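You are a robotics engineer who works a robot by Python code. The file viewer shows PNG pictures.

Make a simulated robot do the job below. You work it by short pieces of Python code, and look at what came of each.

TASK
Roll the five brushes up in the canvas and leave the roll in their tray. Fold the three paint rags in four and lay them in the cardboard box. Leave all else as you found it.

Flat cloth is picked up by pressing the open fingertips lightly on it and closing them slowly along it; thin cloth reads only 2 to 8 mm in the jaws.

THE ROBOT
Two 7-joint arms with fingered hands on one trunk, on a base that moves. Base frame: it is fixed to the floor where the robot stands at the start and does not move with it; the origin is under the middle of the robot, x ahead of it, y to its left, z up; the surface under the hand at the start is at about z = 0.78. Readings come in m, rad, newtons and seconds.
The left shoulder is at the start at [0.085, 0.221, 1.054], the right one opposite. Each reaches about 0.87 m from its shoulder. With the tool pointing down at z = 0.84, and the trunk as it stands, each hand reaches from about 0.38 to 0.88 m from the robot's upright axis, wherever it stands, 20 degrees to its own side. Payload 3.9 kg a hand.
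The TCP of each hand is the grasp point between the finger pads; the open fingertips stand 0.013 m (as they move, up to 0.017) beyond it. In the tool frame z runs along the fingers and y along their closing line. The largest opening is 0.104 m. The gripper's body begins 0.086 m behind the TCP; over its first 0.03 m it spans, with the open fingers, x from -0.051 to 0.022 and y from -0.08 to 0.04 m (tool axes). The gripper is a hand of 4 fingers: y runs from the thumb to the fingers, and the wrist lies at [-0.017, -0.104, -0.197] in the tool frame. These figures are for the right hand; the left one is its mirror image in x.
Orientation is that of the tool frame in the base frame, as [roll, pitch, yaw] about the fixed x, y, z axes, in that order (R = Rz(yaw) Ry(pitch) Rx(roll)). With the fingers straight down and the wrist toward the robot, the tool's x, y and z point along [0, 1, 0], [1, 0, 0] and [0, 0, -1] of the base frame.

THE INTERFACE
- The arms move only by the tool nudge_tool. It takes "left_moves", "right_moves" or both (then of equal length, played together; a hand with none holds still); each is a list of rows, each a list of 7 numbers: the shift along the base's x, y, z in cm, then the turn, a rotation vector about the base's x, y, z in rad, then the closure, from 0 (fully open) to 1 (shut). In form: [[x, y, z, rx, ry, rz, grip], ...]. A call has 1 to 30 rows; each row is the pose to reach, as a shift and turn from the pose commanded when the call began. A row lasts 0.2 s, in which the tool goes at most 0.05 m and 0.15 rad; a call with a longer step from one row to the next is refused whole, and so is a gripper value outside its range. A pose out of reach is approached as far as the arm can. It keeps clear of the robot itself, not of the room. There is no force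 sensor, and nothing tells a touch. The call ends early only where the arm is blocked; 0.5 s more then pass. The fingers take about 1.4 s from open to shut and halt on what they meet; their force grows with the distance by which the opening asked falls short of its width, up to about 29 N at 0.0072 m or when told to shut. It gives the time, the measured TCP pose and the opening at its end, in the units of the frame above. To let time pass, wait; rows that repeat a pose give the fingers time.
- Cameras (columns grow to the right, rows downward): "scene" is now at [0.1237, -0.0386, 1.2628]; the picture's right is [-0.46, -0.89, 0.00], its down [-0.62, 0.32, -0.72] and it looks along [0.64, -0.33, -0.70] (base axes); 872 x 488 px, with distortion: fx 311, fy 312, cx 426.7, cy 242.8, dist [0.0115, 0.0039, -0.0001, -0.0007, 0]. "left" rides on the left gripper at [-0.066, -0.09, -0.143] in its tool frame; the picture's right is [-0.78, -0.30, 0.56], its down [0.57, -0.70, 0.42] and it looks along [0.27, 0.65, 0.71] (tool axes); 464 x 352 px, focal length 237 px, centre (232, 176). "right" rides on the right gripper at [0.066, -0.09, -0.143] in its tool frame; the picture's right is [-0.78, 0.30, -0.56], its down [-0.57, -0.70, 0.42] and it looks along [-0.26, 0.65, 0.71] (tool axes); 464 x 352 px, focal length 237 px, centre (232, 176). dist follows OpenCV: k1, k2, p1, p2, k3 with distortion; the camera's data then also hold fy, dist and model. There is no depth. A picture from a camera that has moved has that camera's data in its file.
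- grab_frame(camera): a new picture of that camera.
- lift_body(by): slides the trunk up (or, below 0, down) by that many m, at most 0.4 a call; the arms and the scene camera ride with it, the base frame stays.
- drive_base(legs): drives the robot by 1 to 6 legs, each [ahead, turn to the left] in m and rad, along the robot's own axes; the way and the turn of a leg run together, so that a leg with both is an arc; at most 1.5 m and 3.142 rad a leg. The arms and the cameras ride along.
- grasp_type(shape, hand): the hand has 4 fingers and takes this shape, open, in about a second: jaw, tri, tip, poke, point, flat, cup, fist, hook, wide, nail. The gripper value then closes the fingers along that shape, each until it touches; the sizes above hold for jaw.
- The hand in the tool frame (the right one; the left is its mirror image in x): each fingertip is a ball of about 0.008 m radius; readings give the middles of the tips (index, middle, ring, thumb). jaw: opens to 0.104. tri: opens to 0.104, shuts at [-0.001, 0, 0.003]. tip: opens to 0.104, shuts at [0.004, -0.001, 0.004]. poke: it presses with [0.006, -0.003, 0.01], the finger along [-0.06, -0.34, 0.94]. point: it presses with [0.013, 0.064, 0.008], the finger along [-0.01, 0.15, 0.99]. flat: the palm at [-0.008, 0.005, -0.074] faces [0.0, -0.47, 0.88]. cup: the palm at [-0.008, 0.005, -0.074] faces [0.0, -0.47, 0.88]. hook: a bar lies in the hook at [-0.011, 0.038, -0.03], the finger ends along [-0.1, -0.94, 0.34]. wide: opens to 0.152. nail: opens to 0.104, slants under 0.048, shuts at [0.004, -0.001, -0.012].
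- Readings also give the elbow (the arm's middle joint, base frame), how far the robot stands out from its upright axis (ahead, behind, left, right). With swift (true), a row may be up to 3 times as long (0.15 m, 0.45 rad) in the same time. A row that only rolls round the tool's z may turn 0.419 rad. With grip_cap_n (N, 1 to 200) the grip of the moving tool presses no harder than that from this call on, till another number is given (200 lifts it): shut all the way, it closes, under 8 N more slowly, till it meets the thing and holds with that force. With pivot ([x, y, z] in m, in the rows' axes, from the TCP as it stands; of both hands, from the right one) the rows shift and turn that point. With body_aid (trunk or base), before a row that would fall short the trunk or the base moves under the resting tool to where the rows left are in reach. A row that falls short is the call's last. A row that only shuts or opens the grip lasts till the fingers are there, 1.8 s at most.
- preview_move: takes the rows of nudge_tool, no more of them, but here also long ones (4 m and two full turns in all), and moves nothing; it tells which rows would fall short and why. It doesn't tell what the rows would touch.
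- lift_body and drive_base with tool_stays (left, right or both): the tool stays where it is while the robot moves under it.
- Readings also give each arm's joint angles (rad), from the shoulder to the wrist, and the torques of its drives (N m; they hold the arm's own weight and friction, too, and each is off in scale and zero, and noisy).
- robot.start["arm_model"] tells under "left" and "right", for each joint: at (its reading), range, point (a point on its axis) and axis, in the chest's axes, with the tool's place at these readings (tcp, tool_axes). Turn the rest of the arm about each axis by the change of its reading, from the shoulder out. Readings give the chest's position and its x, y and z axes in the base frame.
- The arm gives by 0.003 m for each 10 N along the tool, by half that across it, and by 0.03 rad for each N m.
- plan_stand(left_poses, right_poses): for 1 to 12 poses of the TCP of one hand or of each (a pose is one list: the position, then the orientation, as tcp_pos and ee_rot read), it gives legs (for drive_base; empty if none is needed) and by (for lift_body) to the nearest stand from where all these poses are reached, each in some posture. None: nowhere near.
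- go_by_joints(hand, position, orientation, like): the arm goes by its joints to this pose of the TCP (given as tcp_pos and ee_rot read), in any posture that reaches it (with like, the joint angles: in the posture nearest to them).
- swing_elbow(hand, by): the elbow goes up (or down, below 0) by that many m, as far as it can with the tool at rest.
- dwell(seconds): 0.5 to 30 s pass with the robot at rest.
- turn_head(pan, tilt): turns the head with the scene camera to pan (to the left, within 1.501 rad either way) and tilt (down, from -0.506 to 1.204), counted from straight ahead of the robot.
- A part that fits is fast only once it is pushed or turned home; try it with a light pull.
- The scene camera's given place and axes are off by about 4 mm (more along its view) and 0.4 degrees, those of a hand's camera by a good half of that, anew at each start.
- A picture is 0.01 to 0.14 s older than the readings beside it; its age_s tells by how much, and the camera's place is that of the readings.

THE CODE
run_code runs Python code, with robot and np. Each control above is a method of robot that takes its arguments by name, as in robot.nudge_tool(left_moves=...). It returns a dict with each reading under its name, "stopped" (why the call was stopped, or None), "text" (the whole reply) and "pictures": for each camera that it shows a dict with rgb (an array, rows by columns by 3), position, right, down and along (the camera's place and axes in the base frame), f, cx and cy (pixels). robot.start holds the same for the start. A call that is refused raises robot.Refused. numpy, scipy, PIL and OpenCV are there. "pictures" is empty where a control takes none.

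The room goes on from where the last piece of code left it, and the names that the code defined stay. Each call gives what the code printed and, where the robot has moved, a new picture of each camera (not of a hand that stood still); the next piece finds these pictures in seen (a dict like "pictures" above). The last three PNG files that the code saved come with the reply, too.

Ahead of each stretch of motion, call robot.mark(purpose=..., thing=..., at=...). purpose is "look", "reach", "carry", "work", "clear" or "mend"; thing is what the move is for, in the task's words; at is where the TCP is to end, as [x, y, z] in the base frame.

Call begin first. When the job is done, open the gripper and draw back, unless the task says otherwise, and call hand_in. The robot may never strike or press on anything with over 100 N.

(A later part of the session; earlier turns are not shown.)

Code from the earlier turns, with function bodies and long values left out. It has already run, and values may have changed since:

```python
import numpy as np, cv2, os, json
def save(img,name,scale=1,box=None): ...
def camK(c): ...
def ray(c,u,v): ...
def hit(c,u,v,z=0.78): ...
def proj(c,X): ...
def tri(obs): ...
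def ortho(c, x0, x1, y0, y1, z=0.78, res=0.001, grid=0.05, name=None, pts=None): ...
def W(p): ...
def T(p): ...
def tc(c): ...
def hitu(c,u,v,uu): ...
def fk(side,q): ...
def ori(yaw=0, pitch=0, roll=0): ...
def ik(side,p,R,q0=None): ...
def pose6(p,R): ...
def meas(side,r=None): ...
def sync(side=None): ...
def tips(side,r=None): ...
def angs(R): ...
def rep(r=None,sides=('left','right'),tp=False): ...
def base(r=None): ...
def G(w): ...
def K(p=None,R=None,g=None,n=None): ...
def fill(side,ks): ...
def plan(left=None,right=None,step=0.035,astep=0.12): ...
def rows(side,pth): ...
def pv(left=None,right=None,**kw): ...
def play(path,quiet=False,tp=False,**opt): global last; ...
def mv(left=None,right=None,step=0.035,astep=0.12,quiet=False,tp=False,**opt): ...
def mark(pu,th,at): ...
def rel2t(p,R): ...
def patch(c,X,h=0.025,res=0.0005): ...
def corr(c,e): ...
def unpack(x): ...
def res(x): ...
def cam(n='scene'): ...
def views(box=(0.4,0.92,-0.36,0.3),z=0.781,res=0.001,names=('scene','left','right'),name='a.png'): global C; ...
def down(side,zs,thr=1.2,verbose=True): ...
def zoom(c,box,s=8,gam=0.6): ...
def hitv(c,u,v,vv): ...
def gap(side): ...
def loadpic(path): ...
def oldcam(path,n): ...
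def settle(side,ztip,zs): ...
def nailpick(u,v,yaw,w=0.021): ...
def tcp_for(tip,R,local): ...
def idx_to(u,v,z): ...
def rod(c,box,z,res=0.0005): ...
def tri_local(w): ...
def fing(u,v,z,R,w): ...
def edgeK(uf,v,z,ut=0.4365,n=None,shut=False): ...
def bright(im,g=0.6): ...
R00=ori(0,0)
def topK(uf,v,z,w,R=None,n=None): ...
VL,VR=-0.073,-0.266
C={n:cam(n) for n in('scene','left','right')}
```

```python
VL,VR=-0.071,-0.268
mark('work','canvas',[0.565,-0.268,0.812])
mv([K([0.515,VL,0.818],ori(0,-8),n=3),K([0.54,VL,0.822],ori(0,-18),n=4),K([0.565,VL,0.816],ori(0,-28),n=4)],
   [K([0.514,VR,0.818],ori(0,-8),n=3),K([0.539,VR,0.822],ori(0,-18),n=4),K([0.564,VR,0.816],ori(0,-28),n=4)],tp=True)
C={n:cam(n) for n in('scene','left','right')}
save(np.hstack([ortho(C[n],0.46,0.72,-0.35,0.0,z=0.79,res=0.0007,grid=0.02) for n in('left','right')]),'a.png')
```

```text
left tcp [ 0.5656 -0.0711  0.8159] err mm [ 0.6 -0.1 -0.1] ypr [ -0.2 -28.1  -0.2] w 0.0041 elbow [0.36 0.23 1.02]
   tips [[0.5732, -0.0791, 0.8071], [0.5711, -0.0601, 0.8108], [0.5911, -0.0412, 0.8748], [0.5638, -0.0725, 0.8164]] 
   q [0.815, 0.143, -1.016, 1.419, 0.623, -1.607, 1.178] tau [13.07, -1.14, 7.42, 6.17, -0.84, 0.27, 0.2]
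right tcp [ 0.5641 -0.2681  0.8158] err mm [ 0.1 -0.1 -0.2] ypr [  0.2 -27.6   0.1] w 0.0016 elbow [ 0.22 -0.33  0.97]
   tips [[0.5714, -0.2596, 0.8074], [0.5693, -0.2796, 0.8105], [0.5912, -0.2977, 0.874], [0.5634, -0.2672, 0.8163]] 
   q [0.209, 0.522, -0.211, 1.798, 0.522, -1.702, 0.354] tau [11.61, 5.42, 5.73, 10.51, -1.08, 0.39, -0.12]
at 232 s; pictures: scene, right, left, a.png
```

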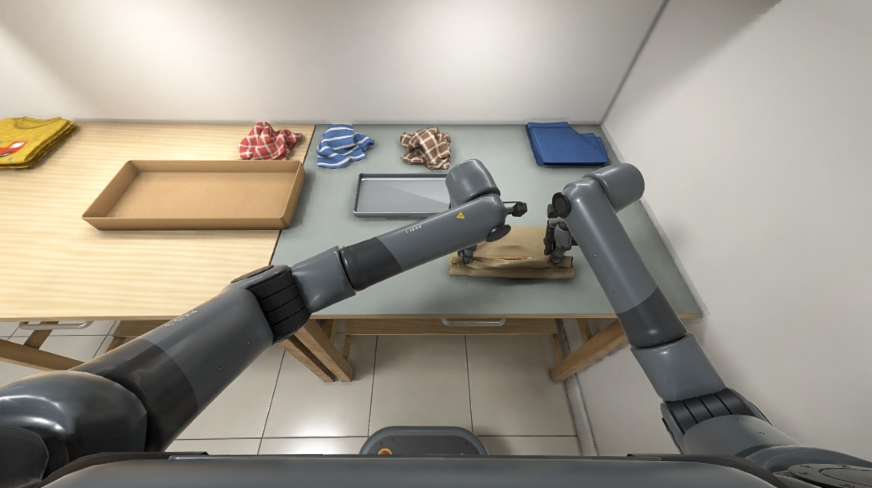

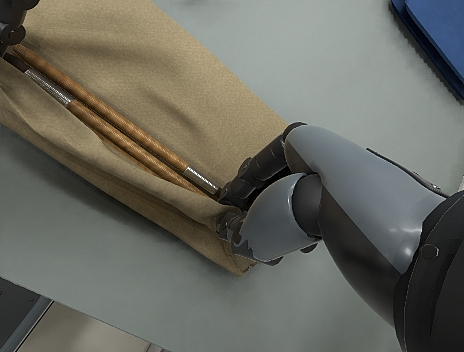

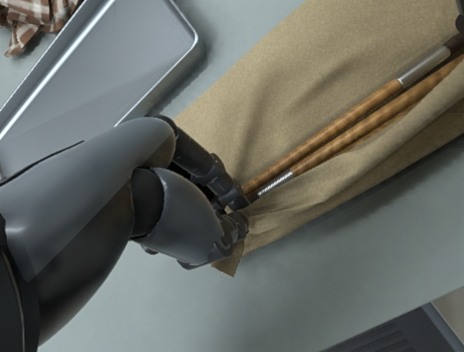

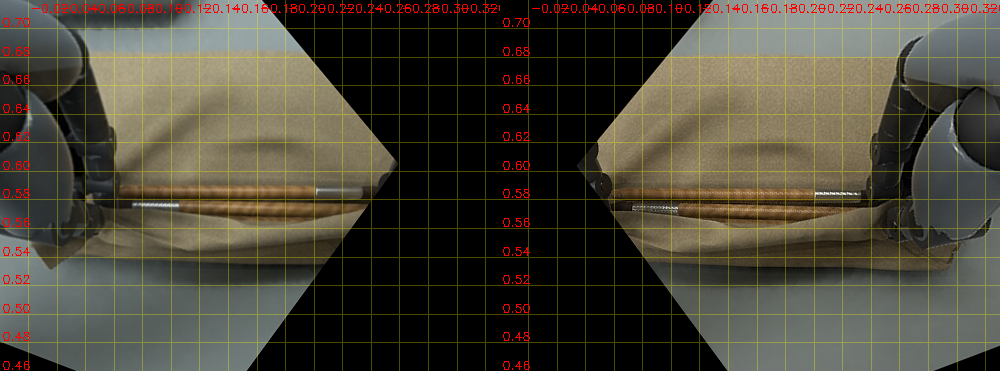

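```python
mark('mend','canvas',[0.45,-0.268,0.795])
def both(ks,dv=0,du=-0.001):
    L=[K(None if k[0] is None else [k[0],VL+dv,k[1]],None if k[2] is None else ori(0,k[2]),k[3],k[4]) for k in ks]
    R=[K(None if k[0] is None else [k[0]+du,VR-dv,k[1]],None if k[2] is None else ori(0,k[2]),k[3],k[4]) for k in ks]
    return L,R
mv(*both([(0.584,0.814,-28,None,4),(0.55,0.824,-14,None,5),(0.515,0.815,0,None,5),(0.485,0.805,12,None,6)]),quiet=True)
C={n:cam(n) for n in('scene','right')}
save(np.hstack([ortho(C[n],0.42,0.72,-0.35,0.0,z=0.786,res=0.0007,grid=0.02) for n in('scene','right')]),'a.png')
```

```text
at 236 s; pictures: scene, right, left, a.png
```

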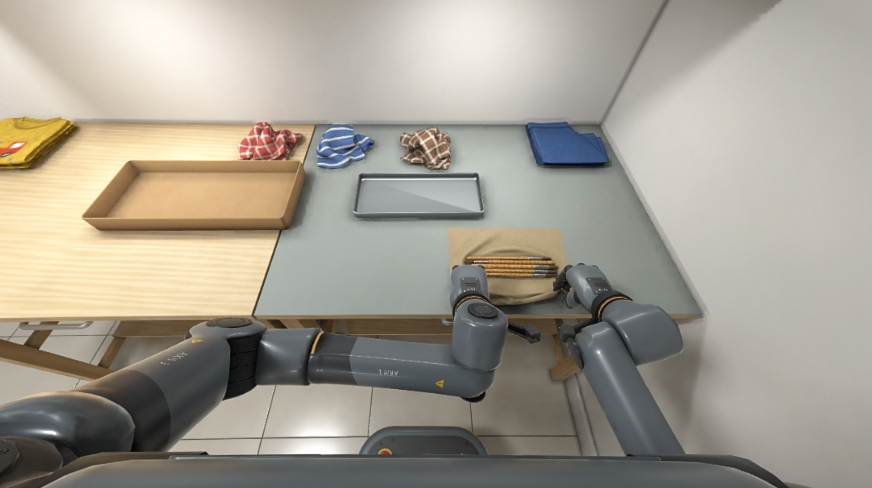

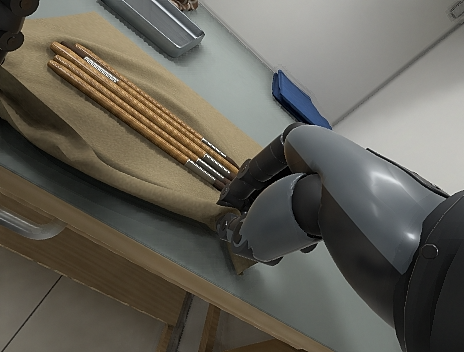

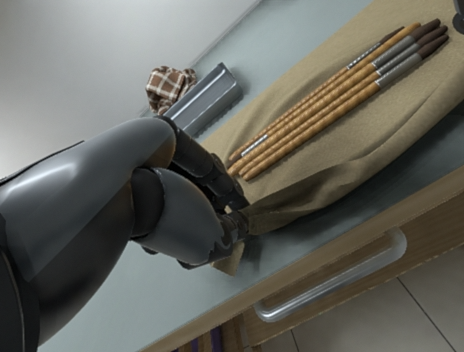

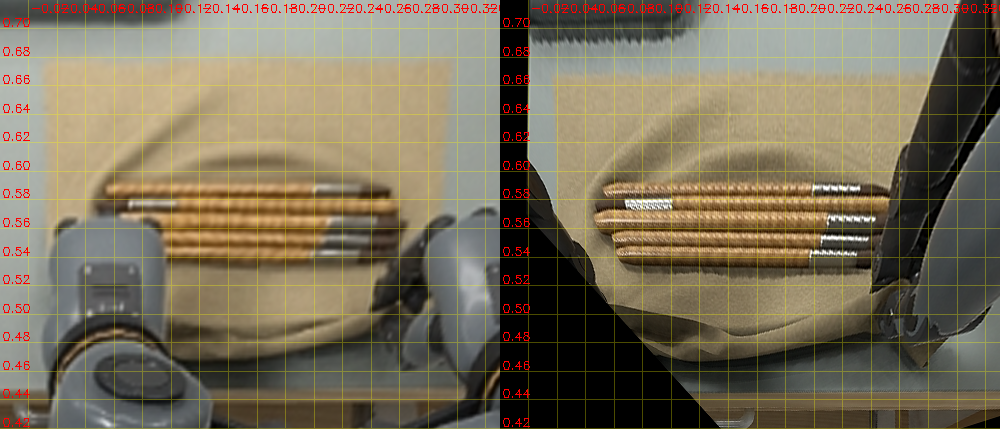

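```python
import inspect, time
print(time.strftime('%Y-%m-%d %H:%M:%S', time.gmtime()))
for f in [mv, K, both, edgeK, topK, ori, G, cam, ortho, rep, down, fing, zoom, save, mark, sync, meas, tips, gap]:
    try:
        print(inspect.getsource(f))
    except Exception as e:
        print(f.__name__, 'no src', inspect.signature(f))
rep(['left','right'],True)
```

```text
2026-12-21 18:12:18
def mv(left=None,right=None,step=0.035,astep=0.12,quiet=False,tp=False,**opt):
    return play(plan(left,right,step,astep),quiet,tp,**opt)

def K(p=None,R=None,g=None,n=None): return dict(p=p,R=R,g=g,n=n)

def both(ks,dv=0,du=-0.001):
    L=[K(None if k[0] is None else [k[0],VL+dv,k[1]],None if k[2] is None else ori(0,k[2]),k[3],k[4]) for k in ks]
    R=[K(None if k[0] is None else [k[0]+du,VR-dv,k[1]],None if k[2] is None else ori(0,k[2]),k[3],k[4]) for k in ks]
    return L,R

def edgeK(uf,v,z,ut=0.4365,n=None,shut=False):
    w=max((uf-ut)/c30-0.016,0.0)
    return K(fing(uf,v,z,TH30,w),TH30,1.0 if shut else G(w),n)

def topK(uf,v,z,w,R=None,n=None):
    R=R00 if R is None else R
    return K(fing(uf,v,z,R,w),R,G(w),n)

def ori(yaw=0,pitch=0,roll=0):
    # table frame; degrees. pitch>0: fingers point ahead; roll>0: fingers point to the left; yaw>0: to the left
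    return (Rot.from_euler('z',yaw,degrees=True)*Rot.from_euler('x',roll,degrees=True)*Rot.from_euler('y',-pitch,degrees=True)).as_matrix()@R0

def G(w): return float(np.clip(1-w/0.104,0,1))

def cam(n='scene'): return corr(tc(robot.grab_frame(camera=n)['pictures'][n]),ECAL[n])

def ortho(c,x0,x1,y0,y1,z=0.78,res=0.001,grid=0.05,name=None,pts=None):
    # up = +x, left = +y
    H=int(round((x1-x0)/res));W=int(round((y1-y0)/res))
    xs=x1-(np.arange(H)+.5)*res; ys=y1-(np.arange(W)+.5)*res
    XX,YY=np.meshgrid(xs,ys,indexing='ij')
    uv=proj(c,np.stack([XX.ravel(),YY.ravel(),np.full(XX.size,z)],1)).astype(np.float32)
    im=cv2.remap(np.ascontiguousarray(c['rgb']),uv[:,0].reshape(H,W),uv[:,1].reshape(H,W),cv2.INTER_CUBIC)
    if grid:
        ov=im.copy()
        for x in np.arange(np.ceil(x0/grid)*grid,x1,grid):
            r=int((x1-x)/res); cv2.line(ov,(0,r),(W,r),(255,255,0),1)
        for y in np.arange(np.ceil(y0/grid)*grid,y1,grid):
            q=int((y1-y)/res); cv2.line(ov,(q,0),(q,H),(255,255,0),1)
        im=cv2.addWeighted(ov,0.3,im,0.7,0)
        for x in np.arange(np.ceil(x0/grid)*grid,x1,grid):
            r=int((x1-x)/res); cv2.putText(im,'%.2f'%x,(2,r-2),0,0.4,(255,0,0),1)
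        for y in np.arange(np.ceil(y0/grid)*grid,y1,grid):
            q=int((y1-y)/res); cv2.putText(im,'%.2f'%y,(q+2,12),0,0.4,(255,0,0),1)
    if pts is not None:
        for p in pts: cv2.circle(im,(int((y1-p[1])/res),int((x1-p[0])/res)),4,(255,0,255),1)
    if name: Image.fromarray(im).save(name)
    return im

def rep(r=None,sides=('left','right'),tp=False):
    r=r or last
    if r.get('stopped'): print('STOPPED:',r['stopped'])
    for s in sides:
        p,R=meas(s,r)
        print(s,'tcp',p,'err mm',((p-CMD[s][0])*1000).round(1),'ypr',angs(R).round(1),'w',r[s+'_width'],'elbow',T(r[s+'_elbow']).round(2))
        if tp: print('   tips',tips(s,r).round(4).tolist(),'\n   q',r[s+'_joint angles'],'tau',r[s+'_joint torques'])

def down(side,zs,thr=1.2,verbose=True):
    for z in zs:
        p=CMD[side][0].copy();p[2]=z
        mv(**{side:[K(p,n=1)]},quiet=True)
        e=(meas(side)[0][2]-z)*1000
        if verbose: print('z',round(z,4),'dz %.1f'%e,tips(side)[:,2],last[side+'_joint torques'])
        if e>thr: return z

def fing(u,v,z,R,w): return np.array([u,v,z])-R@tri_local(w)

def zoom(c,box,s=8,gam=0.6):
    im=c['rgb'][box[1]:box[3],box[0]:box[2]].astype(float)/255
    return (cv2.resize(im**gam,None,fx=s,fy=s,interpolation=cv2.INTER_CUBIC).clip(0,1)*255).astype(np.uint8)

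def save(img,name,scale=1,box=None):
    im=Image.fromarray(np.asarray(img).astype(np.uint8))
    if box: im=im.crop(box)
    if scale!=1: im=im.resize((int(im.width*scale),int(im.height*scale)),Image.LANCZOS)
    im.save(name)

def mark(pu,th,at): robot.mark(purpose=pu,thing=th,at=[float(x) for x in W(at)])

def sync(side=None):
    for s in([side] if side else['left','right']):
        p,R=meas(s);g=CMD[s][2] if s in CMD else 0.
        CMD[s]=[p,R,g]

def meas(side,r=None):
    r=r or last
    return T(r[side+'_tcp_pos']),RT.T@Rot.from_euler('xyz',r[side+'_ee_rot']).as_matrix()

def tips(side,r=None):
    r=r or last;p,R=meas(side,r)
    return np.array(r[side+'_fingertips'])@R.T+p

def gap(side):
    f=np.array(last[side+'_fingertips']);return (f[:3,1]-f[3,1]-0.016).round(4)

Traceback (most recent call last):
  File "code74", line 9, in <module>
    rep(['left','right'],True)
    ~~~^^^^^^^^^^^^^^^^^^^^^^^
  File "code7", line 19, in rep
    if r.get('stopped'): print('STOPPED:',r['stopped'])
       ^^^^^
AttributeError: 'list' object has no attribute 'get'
at 236 s; pictures: none, as the robot has not moved
```

```python
rep(tp=True)
c=cam('scene'); save(c['rgb'],'a.png',1.6)
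save(np.hstack([cam('left')['rgb'],cam('right')['rgb']]),'b.png',1.6)
ortho(c,0.40,0.90,-0.45,0.10,0.785,0.0007,0.05,'c.png')
```

```text
left tcp [ 0.4835 -0.0717  0.8039] err mm [-1.5 -0.7 -1.1] ypr [ 0.1 11.9 -0.1] w 0.0041 elbow [0.31 0.29 0.97]
   tips [[0.495, -0.0796, 0.8021], [0.4909, -0.0606, 0.8035], [0.465, -0.0419, 0.8654], [0.4818, -0.0731, 0.8031]] 
   q [0.595, 0.304, -1.492, 1.813, -0.258, -1.587, 1.663] tau [7.52, -2.14, 6.99, 6.41, -1.2, -0.03, 0.19]
right tcp [ 0.4851 -0.2688  0.807 ] err mm [ 1.1 -0.8  2. ] ypr [-0.1 12.4  0. ] w 0.0002 elbow [-0.01 -0.3   0.97]
   tips [[0.4961, -0.2604, 0.8053], [0.4914, -0.28, 0.805], [0.4683, -0.2985, 0.8689], [0.4829, -0.2676, 0.8065]] 
   q [-0.559, 0.421, -0.185, 2.267, 0.031, -0.799, 0.349] tau [2.87, 2.38, 3.79, 12.03, -1.09, 0.64, -0.09]
at 238 s; pictures: a.png, b.png, c.png
```

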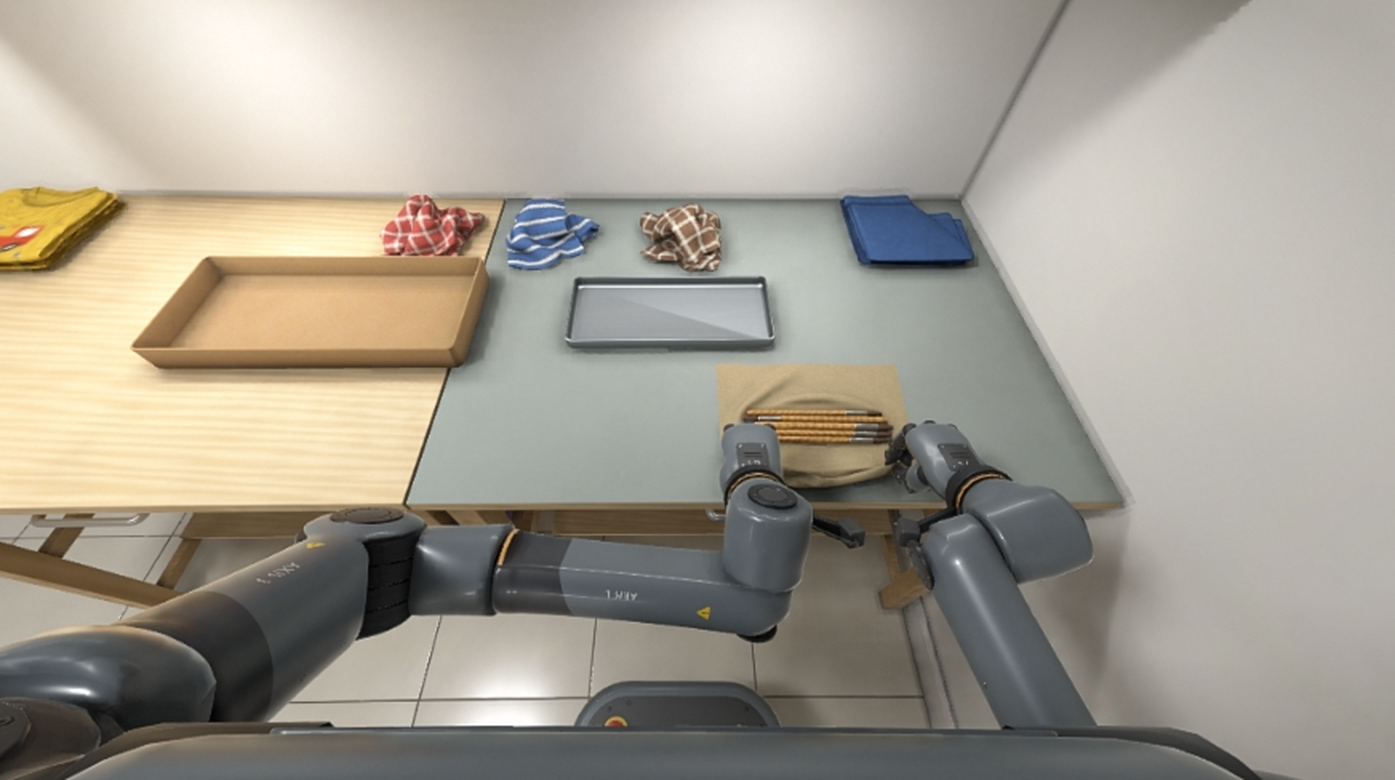

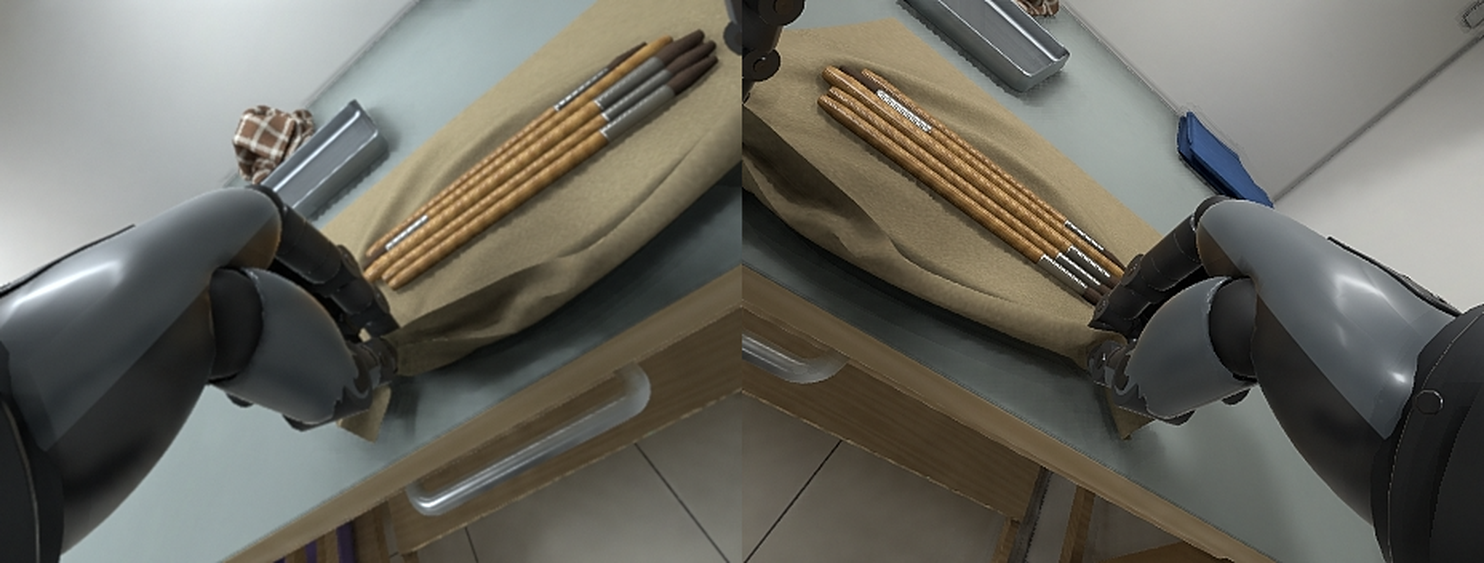

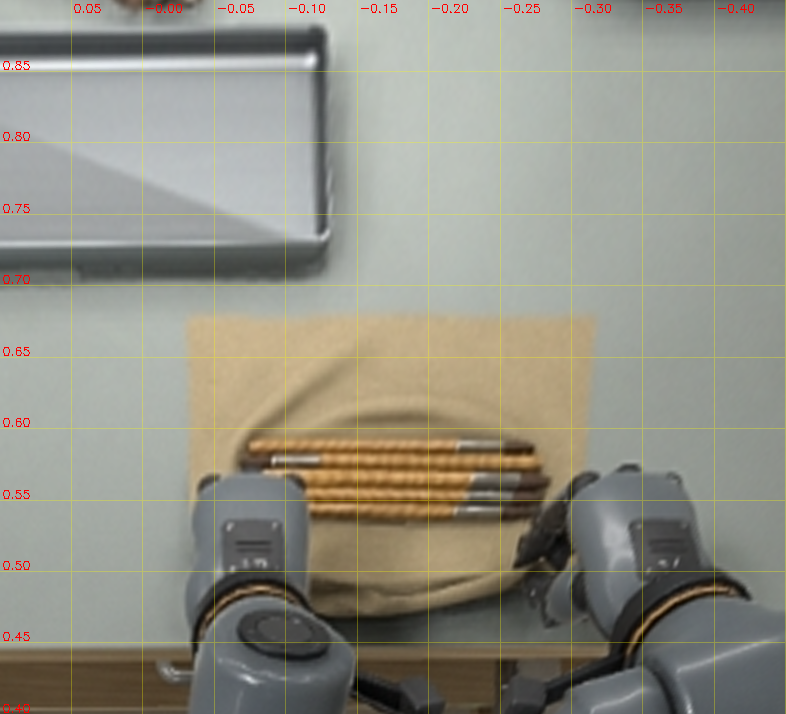

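```python
R20=ori(0,20)
uf=0.443+0.009
def ks(v):
    pf=np.array([0.443,v,0.797])+R20@tri_local(0.0)
    return [K([0.465,v,0.801],ori(0,16),1.0,4),K([0.447,v,0.798],R20,1.0,4),K([0.443,v,0.797],R20,1.0,2),
            K(pf-R20@tri_local(0.06),R20,G(0.06),6),K(n=2)]
L,R=ks(VL),ks(VR)
pv(left=L,right=R)
```

```text
every row is in reach
left fingertips at the last pose, as now bent (base frame): [[0.398, -0.172, 0.786], [0.398, -0.152, 0.787], [0.369, -0.126, 0.845], [0.386, -0.162, 0.786]]
right fingertips at the last pose, as now bent (base frame): [[0.359, -0.348, 0.787], [0.351, -0.366, 0.786], [0.315, -0.377, 0.846], [0.345, -0.352, 0.786]]
at 238 s; pictures: scene
```

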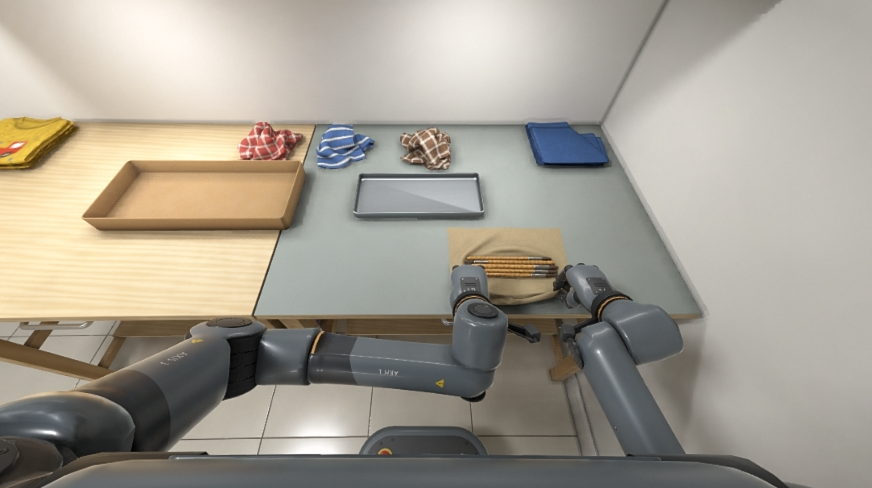

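```python
mark('work','canvas',[0.443,VR,0.797])
mv(left=L[:3],right=R[:3],tp=True)
c=cam('scene'); ortho(c,0.38,0.75,-0.42,0.06,0.785,0.0007,0.05,'c.png')
save(np.hstack([cam('left')['rgb'],cam('right')['rgb']]),'b.png',1.6)
```

```text
left tcp [ 0.444  -0.0707  0.7974] err mm [1.  0.3 0.4] ypr [ 0.1 19.8 -0.2] w 0.0041 elbow [0.29 0.29 0.96]
   tips [[0.4557, -0.0787, 0.7972], [0.4514, -0.0597, 0.798], [0.4173, -0.0409, 0.8557], [0.4424, -0.0721, 0.7964]] 
   q [0.55, 0.295, -1.639, 1.808, -0.468, -1.656, 1.78] tau [6.2, -3.25, 5.69, 6.06, -1.18, -0.07, 0.22]
right tcp [ 0.4451 -0.2682  0.7975] err mm [ 2.1 -0.2  0.5] ypr [-0.  20.1  0. ] w 0.0002 elbow [-0.07 -0.27  1.  ]
   tips [[0.4562, -0.2598, 0.7973], [0.4516, -0.2794, 0.7964], [0.4201, -0.2978, 0.8566], [0.4429, -0.267, 0.7967]] 
   q [-0.777, 0.333, -0.19, 2.278, -0.072, -0.482, 0.307] tau [-0.44, 0.44, 2.8, 12.59, -1.14, 0.85, -0.11]
at 240 s; pictures: scene, right, left, c.png, b.png
```

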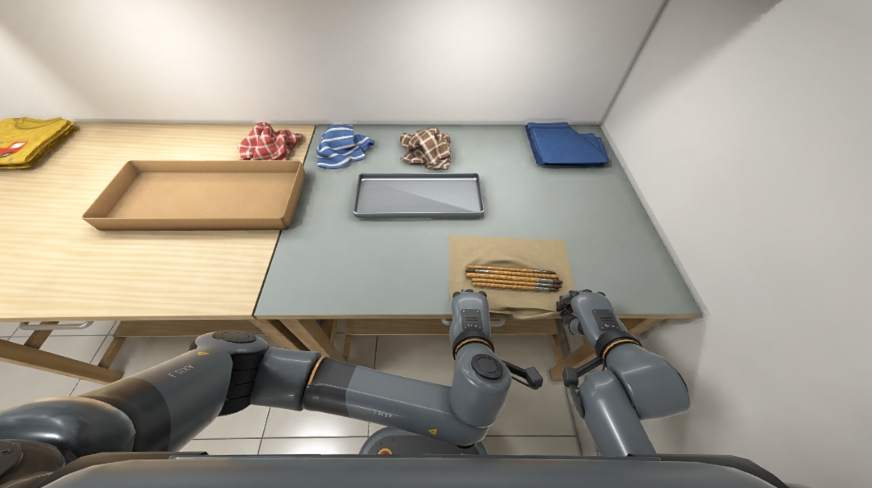

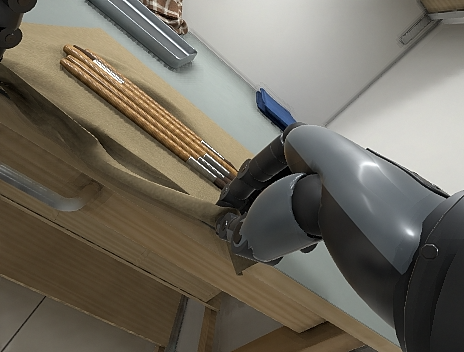

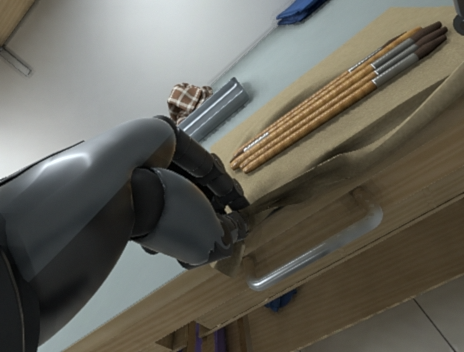

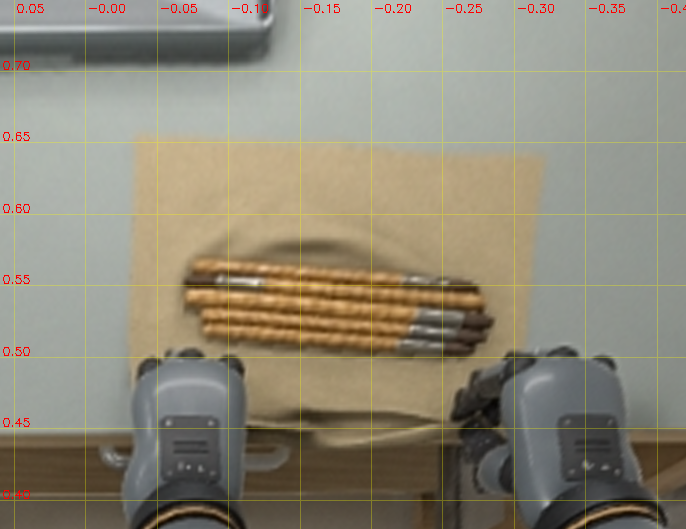

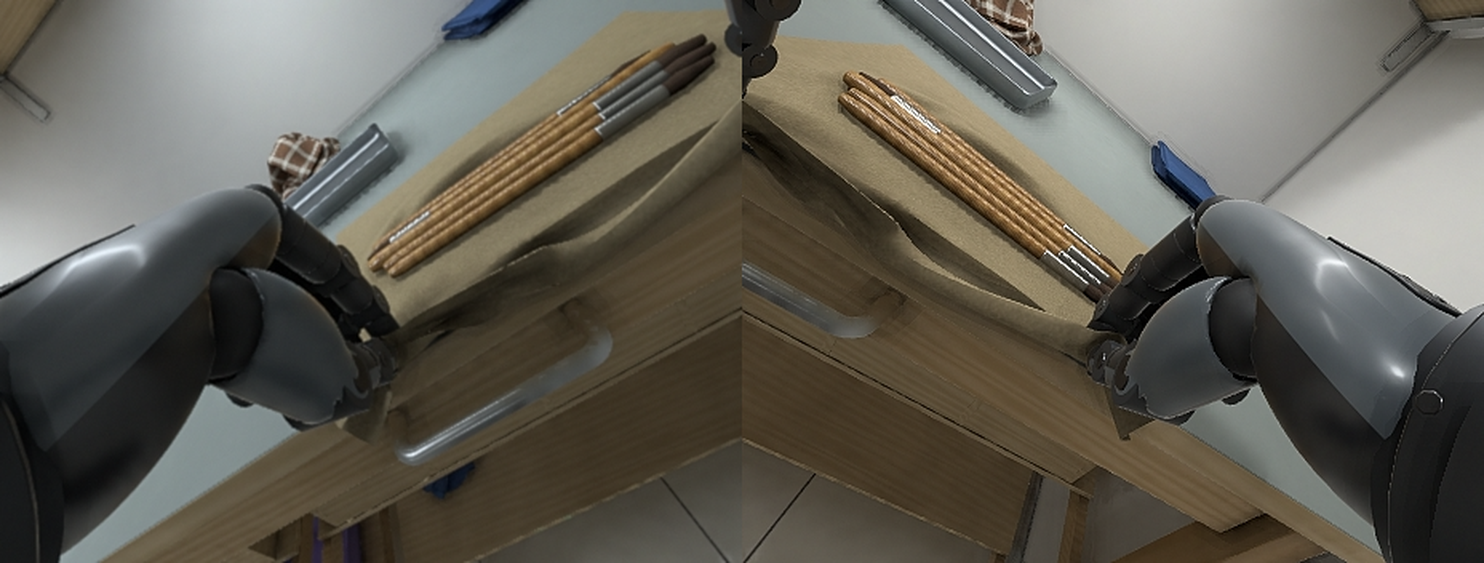

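```python
def ks(v,u):
    pf=np.array([u,v,0.795])+R20@tri_local(0.0)
    return [K([u,v,0.795],R20,1.0,4),K(pf-R20@tri_local(0.06)+[0,0,0.002],R20,G(0.06),6),K(n=2)]
L,R=ks(VL,0.427),ks(VR,0.438)
mark('work','canvas',R[1]['p'])
mv(left=L,right=R,tp=True)
c=cam('scene'); ortho(c,0.38,0.75,-0.42,0.06,0.785,0.0007,0.05,'c.png')
save(np.hstack([bright(cam('left')['rgb']),bright(cam('right')['rgb'])]),'b.png',1.6)
```

```text
left tcp [ 0.3982 -0.0704  0.7863] err mm [-0.6  0.6 -0.4] ypr [ 0.1 19.8 -0.2] w 0.0579 elbow [0.28 0.29 0.96]
   tips [[0.4339, -0.0799, 0.7951], [0.4356, -0.0594, 0.7958], [0.3726, -0.0409, 0.8358], [0.362, -0.0705, 0.77]] 
   q [0.496, 0.276, -1.721, 1.822, -0.532, -1.721, 1.82] tau [5.95, -3.21, 5.43, 6.34, -1.23, -0.16, 0.27]
right tcp [ 0.4099 -0.2688  0.7876] err mm [ 0.1 -0.8  0.9] ypr [-0.  20.1  0. ] w 0.0598 elbow [-0.09 -0.26  1.02]
   tips [[0.4467, -0.2583, 0.7968], [0.4458, -0.2796, 0.7969], [0.3848, -0.2982, 0.8353], [0.3739, -0.2688, 0.771]] 
   q [-0.894, 0.321, -0.197, 2.292, -0.087, -0.384, 0.288] tau [-0.96, 1.47, 2.71, 12.41, -1.04, 0.85, -0.06]
at 243 s; pictures: scene, right, left, c.png, b.png
```

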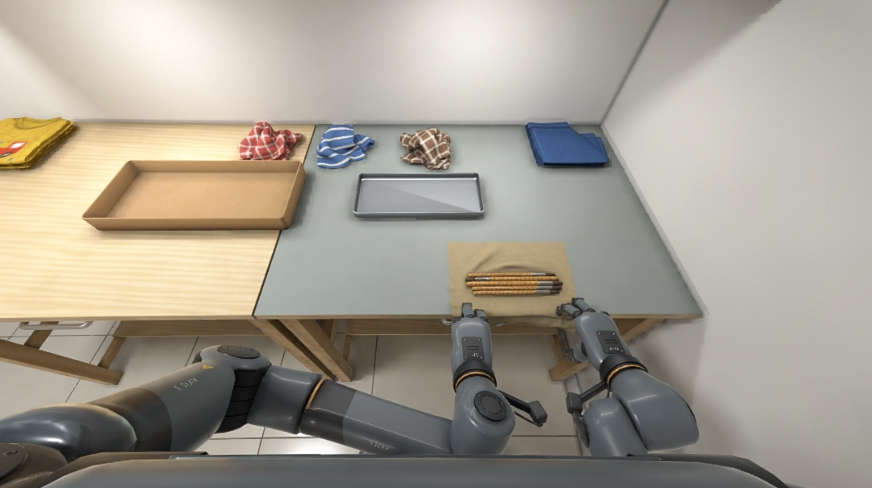

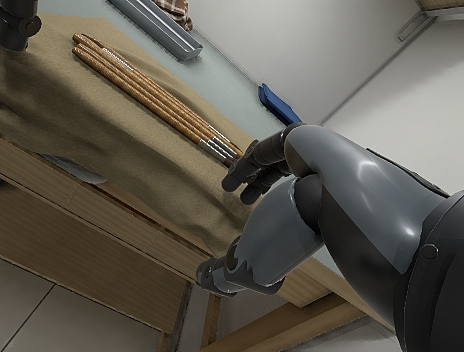

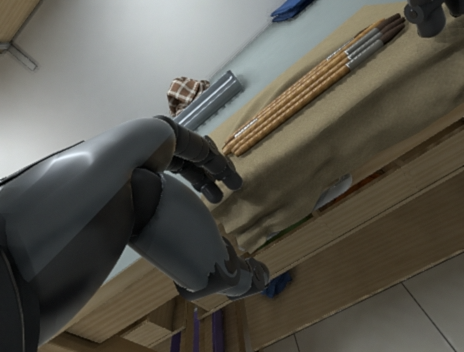

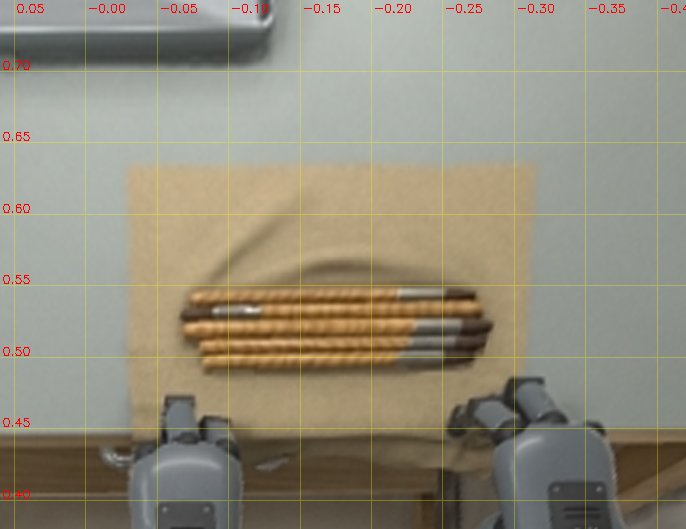

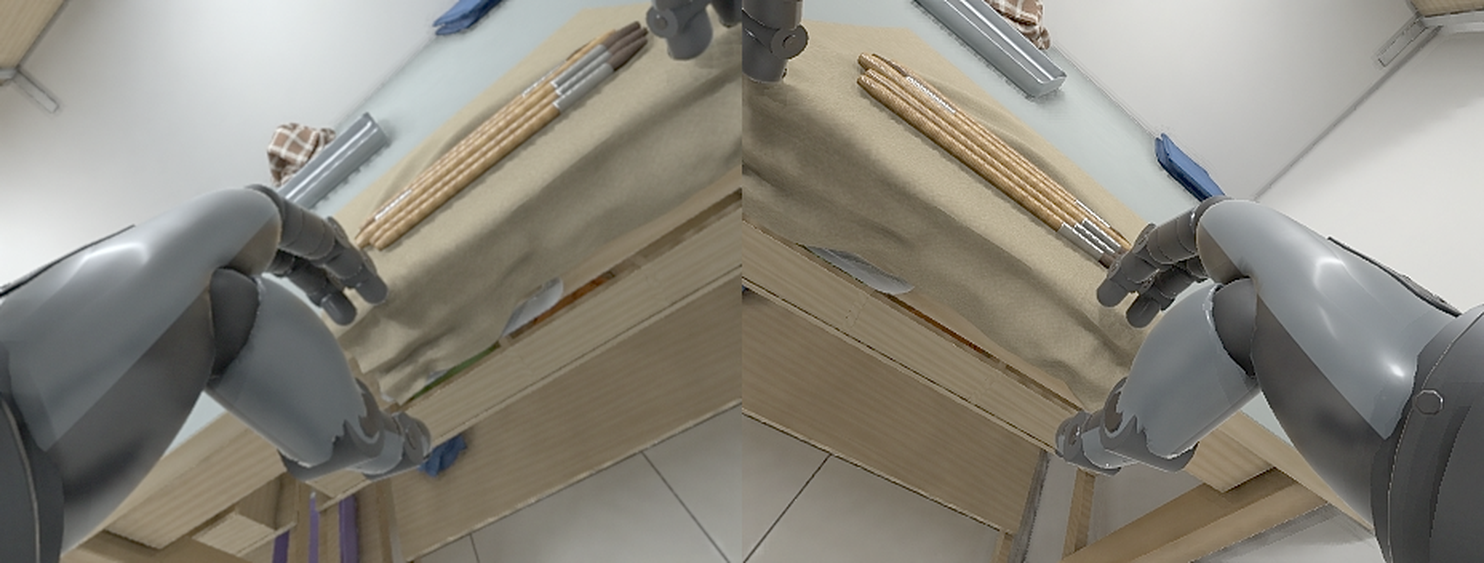

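```python
w0=0.048; UT=0.559
uc=UT+w0/2+0.008
L,R=both([(0.415,0.825,16,G(w0),None),(0.47,0.845,10,G(w0),None),(0.55,0.84,3,G(w0),None),(uc,0.815,0,G(w0),None),(uc,0.801,0,G(w0),2)],du=0)
mark('reach','canvas',[uc,VR,0.792])
mv(left=L,right=R,tp=True)
c=cam('scene'); ortho(c,0.42,0.75,-0.42,0.06,0.785,0.0007,0.05,'c.png')
save(np.hstack([bright(cam('left')['rgb']),bright(cam('right')['rgb'])]),'b.png',1.6)
```

```text
left tcp [ 0.5889 -0.0701  0.8002] err mm [-2.1  0.9 -0.8] ypr [-0.  -0.   0.1] w 0.0469 elbow [0.34 0.26 1.  ]
   tips [[0.6208, -0.0799, 0.7964], [0.6206, -0.0589, 0.7961], [0.5817, -0.0407, 0.8555], [0.5568, -0.07, 0.7973]] 
   q [0.716, 0.232, -1.234, 1.548, 0.101, -1.407, 1.415] tau [12.08, -2.03, 7.34, 5.56, -1.28, 0.36, 0.29]
right tcp [ 0.5923 -0.2684  0.8019] err mm [ 1.3 -0.4  0.9] ypr [-0.2 -0.1  0.2] w 0.0462 elbow [ 0.14 -0.34  0.95]
   tips [[0.6229, -0.2586, 0.7978], [0.6237, -0.2795, 0.7974], [0.5851, -0.2981, 0.8552], [0.5607, -0.269, 0.7989]] 
   q [-0.056, 0.531, -0.23, 1.955, 0.265, -1.14, 0.407] tau [8.6, 3.69, 5.48, 11.65, -1.34, 0.73, -0.06]
at 246 s; pictures: scene, right, left, c.png, b.png
```

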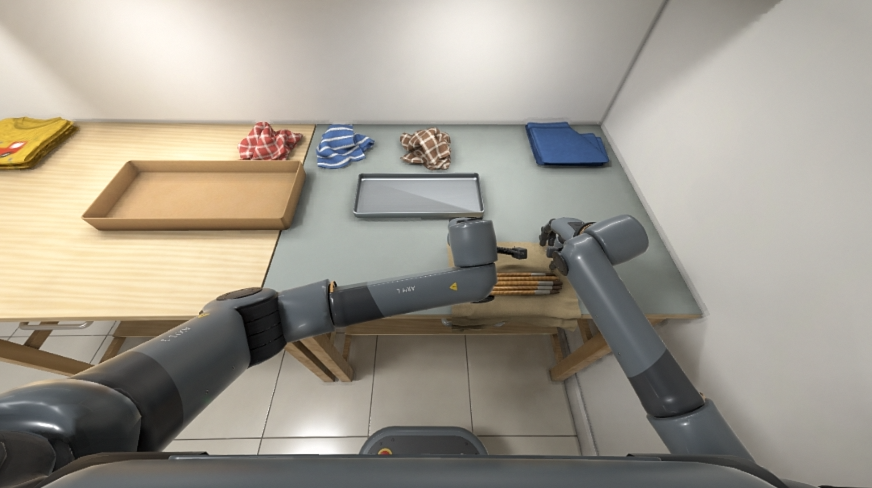

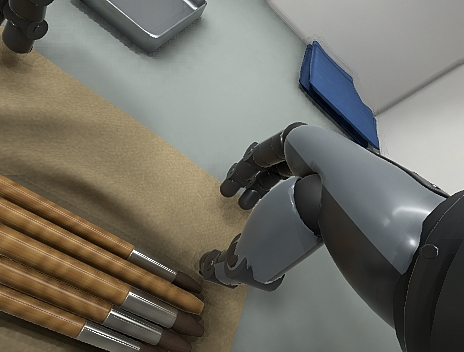

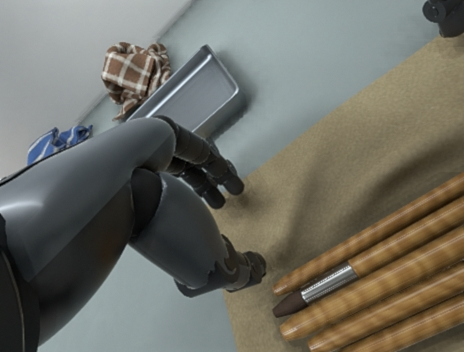

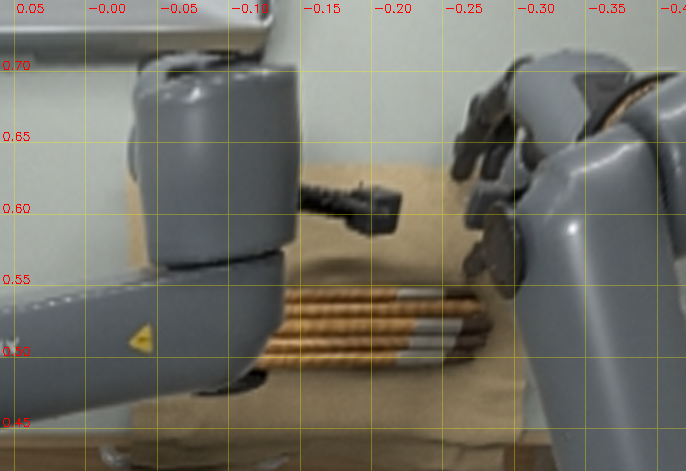

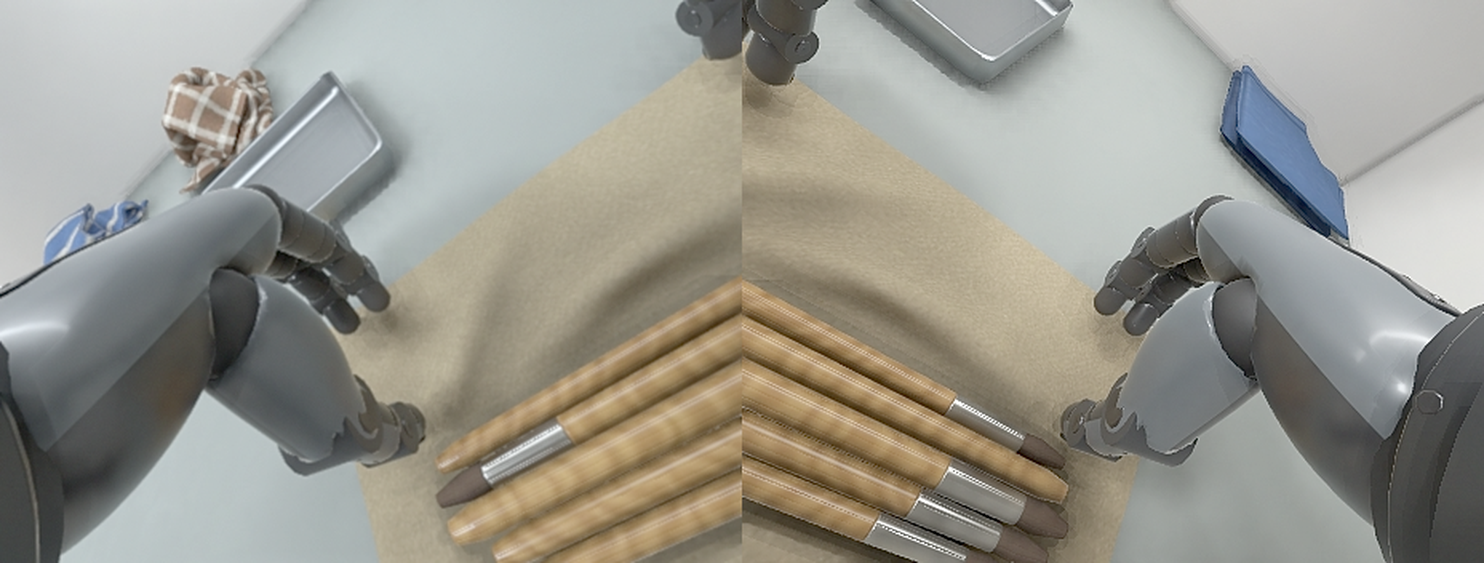

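```python
cl,cr=cam('left'),cam('right')
a=ortho(cl,0.50,0.67,-0.18,0.0,0.781,0.0004,0.02,pts=[t for t in tips('left')[[0,1,3]]])
b=ortho(cr,0.50,0.67,-0.34,-0.16,0.781,0.0004,0.02,pts=[t for t in tips('right')[[0,1,3]]])
save(np.hstack([a,b]),'a.png',1.5)
```

```text
at 246 s; pictures: a.png
```

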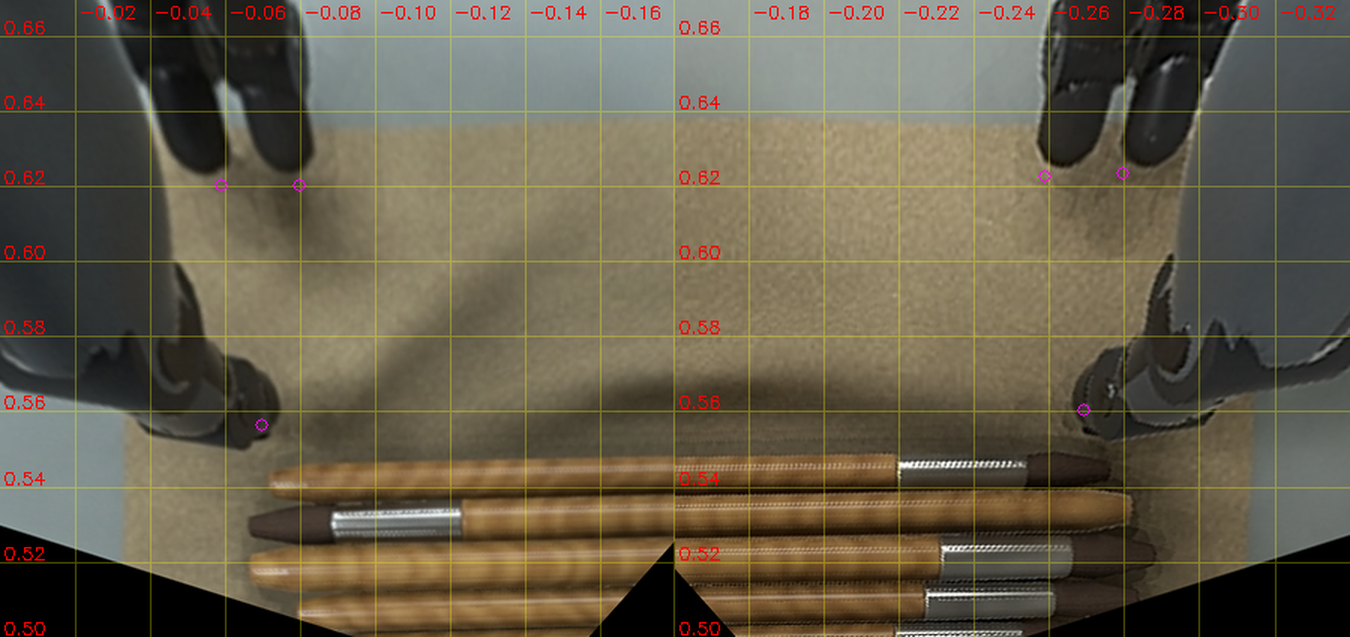

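```python
w0=0.055; UT=0.5545
def thK(ut,v,z,w,n=None,g=None): return K([ut+w/2+0.008,v,z],R00,G(w) if g is None else g,n)
def ks(v,z,du): return [thK(UT+du,v,z+0.004,w0,2),thK(UT+du,v,z,w0,2),K(n=1)]
mv(left=ks(VL,0.7910,0.001),right=ks(VR,0.7902,-0.001),tp=True)
```

```text
left tcp [ 0.5906 -0.0715  0.7925] err mm [-0.4 -0.5  1.5] ypr [-0.   0.2  0.1] w 0.0541 elbow [0.34 0.26 0.99]
   tips [[0.6254, -0.0811, 0.788], [0.6258, -0.0605, 0.789], [0.5832, -0.0422, 0.8478], [0.5537, -0.0712, 0.7898]] 
   q [0.71, 0.225, -1.243, 1.524, 0.089, -1.384, 1.424] tau [10.0, -1.75, 6.43, 4.95, -0.79, 0.14, 0.22]
right tcp [ 0.5906 -0.2667  0.7927] err mm [1.6 1.3 2.5] ypr [-0.   0.2 -0.1] w 0.0546 elbow [ 0.14 -0.33  0.95]
   tips [[0.626, -0.2574, 0.7891], [0.6259, -0.2783, 0.7884], [0.5832, -0.2961, 0.8461], [0.5546, -0.2664, 0.7897]] 
   q [-0.063, 0.522, -0.239, 1.936, 0.25, -1.112, 0.407] tau [7.59, 3.74, 4.06, 9.08, -0.66, 0.28, -0.11]
at 247 s; pictures: scene, right, left
```

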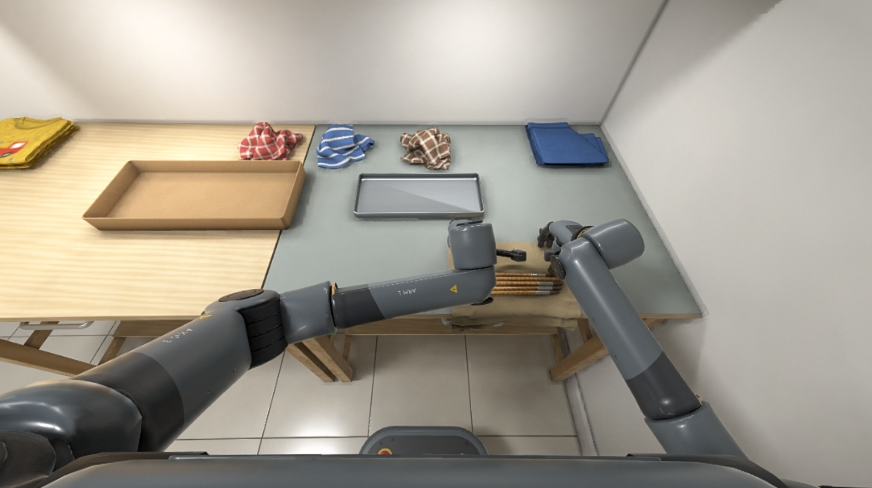

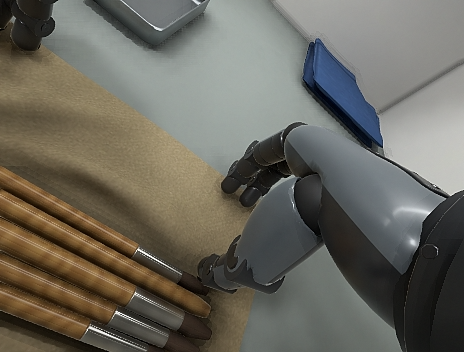

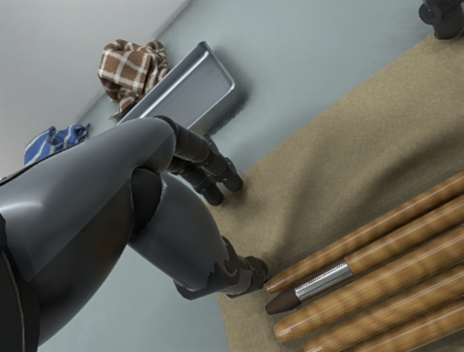

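```python
def ks(v,z,du): return [thK(UT+du+0.002,v,z+0.0003,0.0,16,1.0),K(n=3)]
mv(left=ks(VL,0.7910,0.001),right=ks(VR,0.7904,-0.001),tp=True)
save(np.hstack([bright(cam('left')['rgb']),bright(cam('right')['rgb'])]),'b.png',1.6)
```

```text
left tcp [ 0.5663 -0.071   0.7929] err mm [ 0.8 -0.   1.6] ypr [-0.1  0.3 -0.1] w 0.0025 elbow [0.33 0.27 0.99]
   tips [[0.5786, -0.0787, 0.7889], [0.5742, -0.0604, 0.7906], [0.5612, -0.0406, 0.8568], [0.5675, -0.0718, 0.7939]] 
   q [0.668, 0.239, -1.26, 1.599, 0.051, -1.428, 1.445] tau [8.35, -1.39, 5.22, 5.26, -0.07, -0.23, 0.11]
right tcp [ 0.5666 -0.2682  0.7921] err mm [ 3.1 -0.2  1.4] ypr [-0.1  0.4 -0.1] w 0.0015 elbow [ 0.12 -0.34  0.95]
   tips [[0.5776, -0.2604, 0.7876], [0.5689, -0.2785, 0.7908], [0.5621, -0.2983, 0.8561], [0.5725, -0.2672, 0.7948]] 
   q [-0.145, 0.527, -0.23, 2.012, 0.232, -1.105, 0.41] tau [5.03, 3.63, 3.68, 8.51, -0.73, -0.22, -0.28]
at 252 s; pictures: scene, right, left, b.png
```

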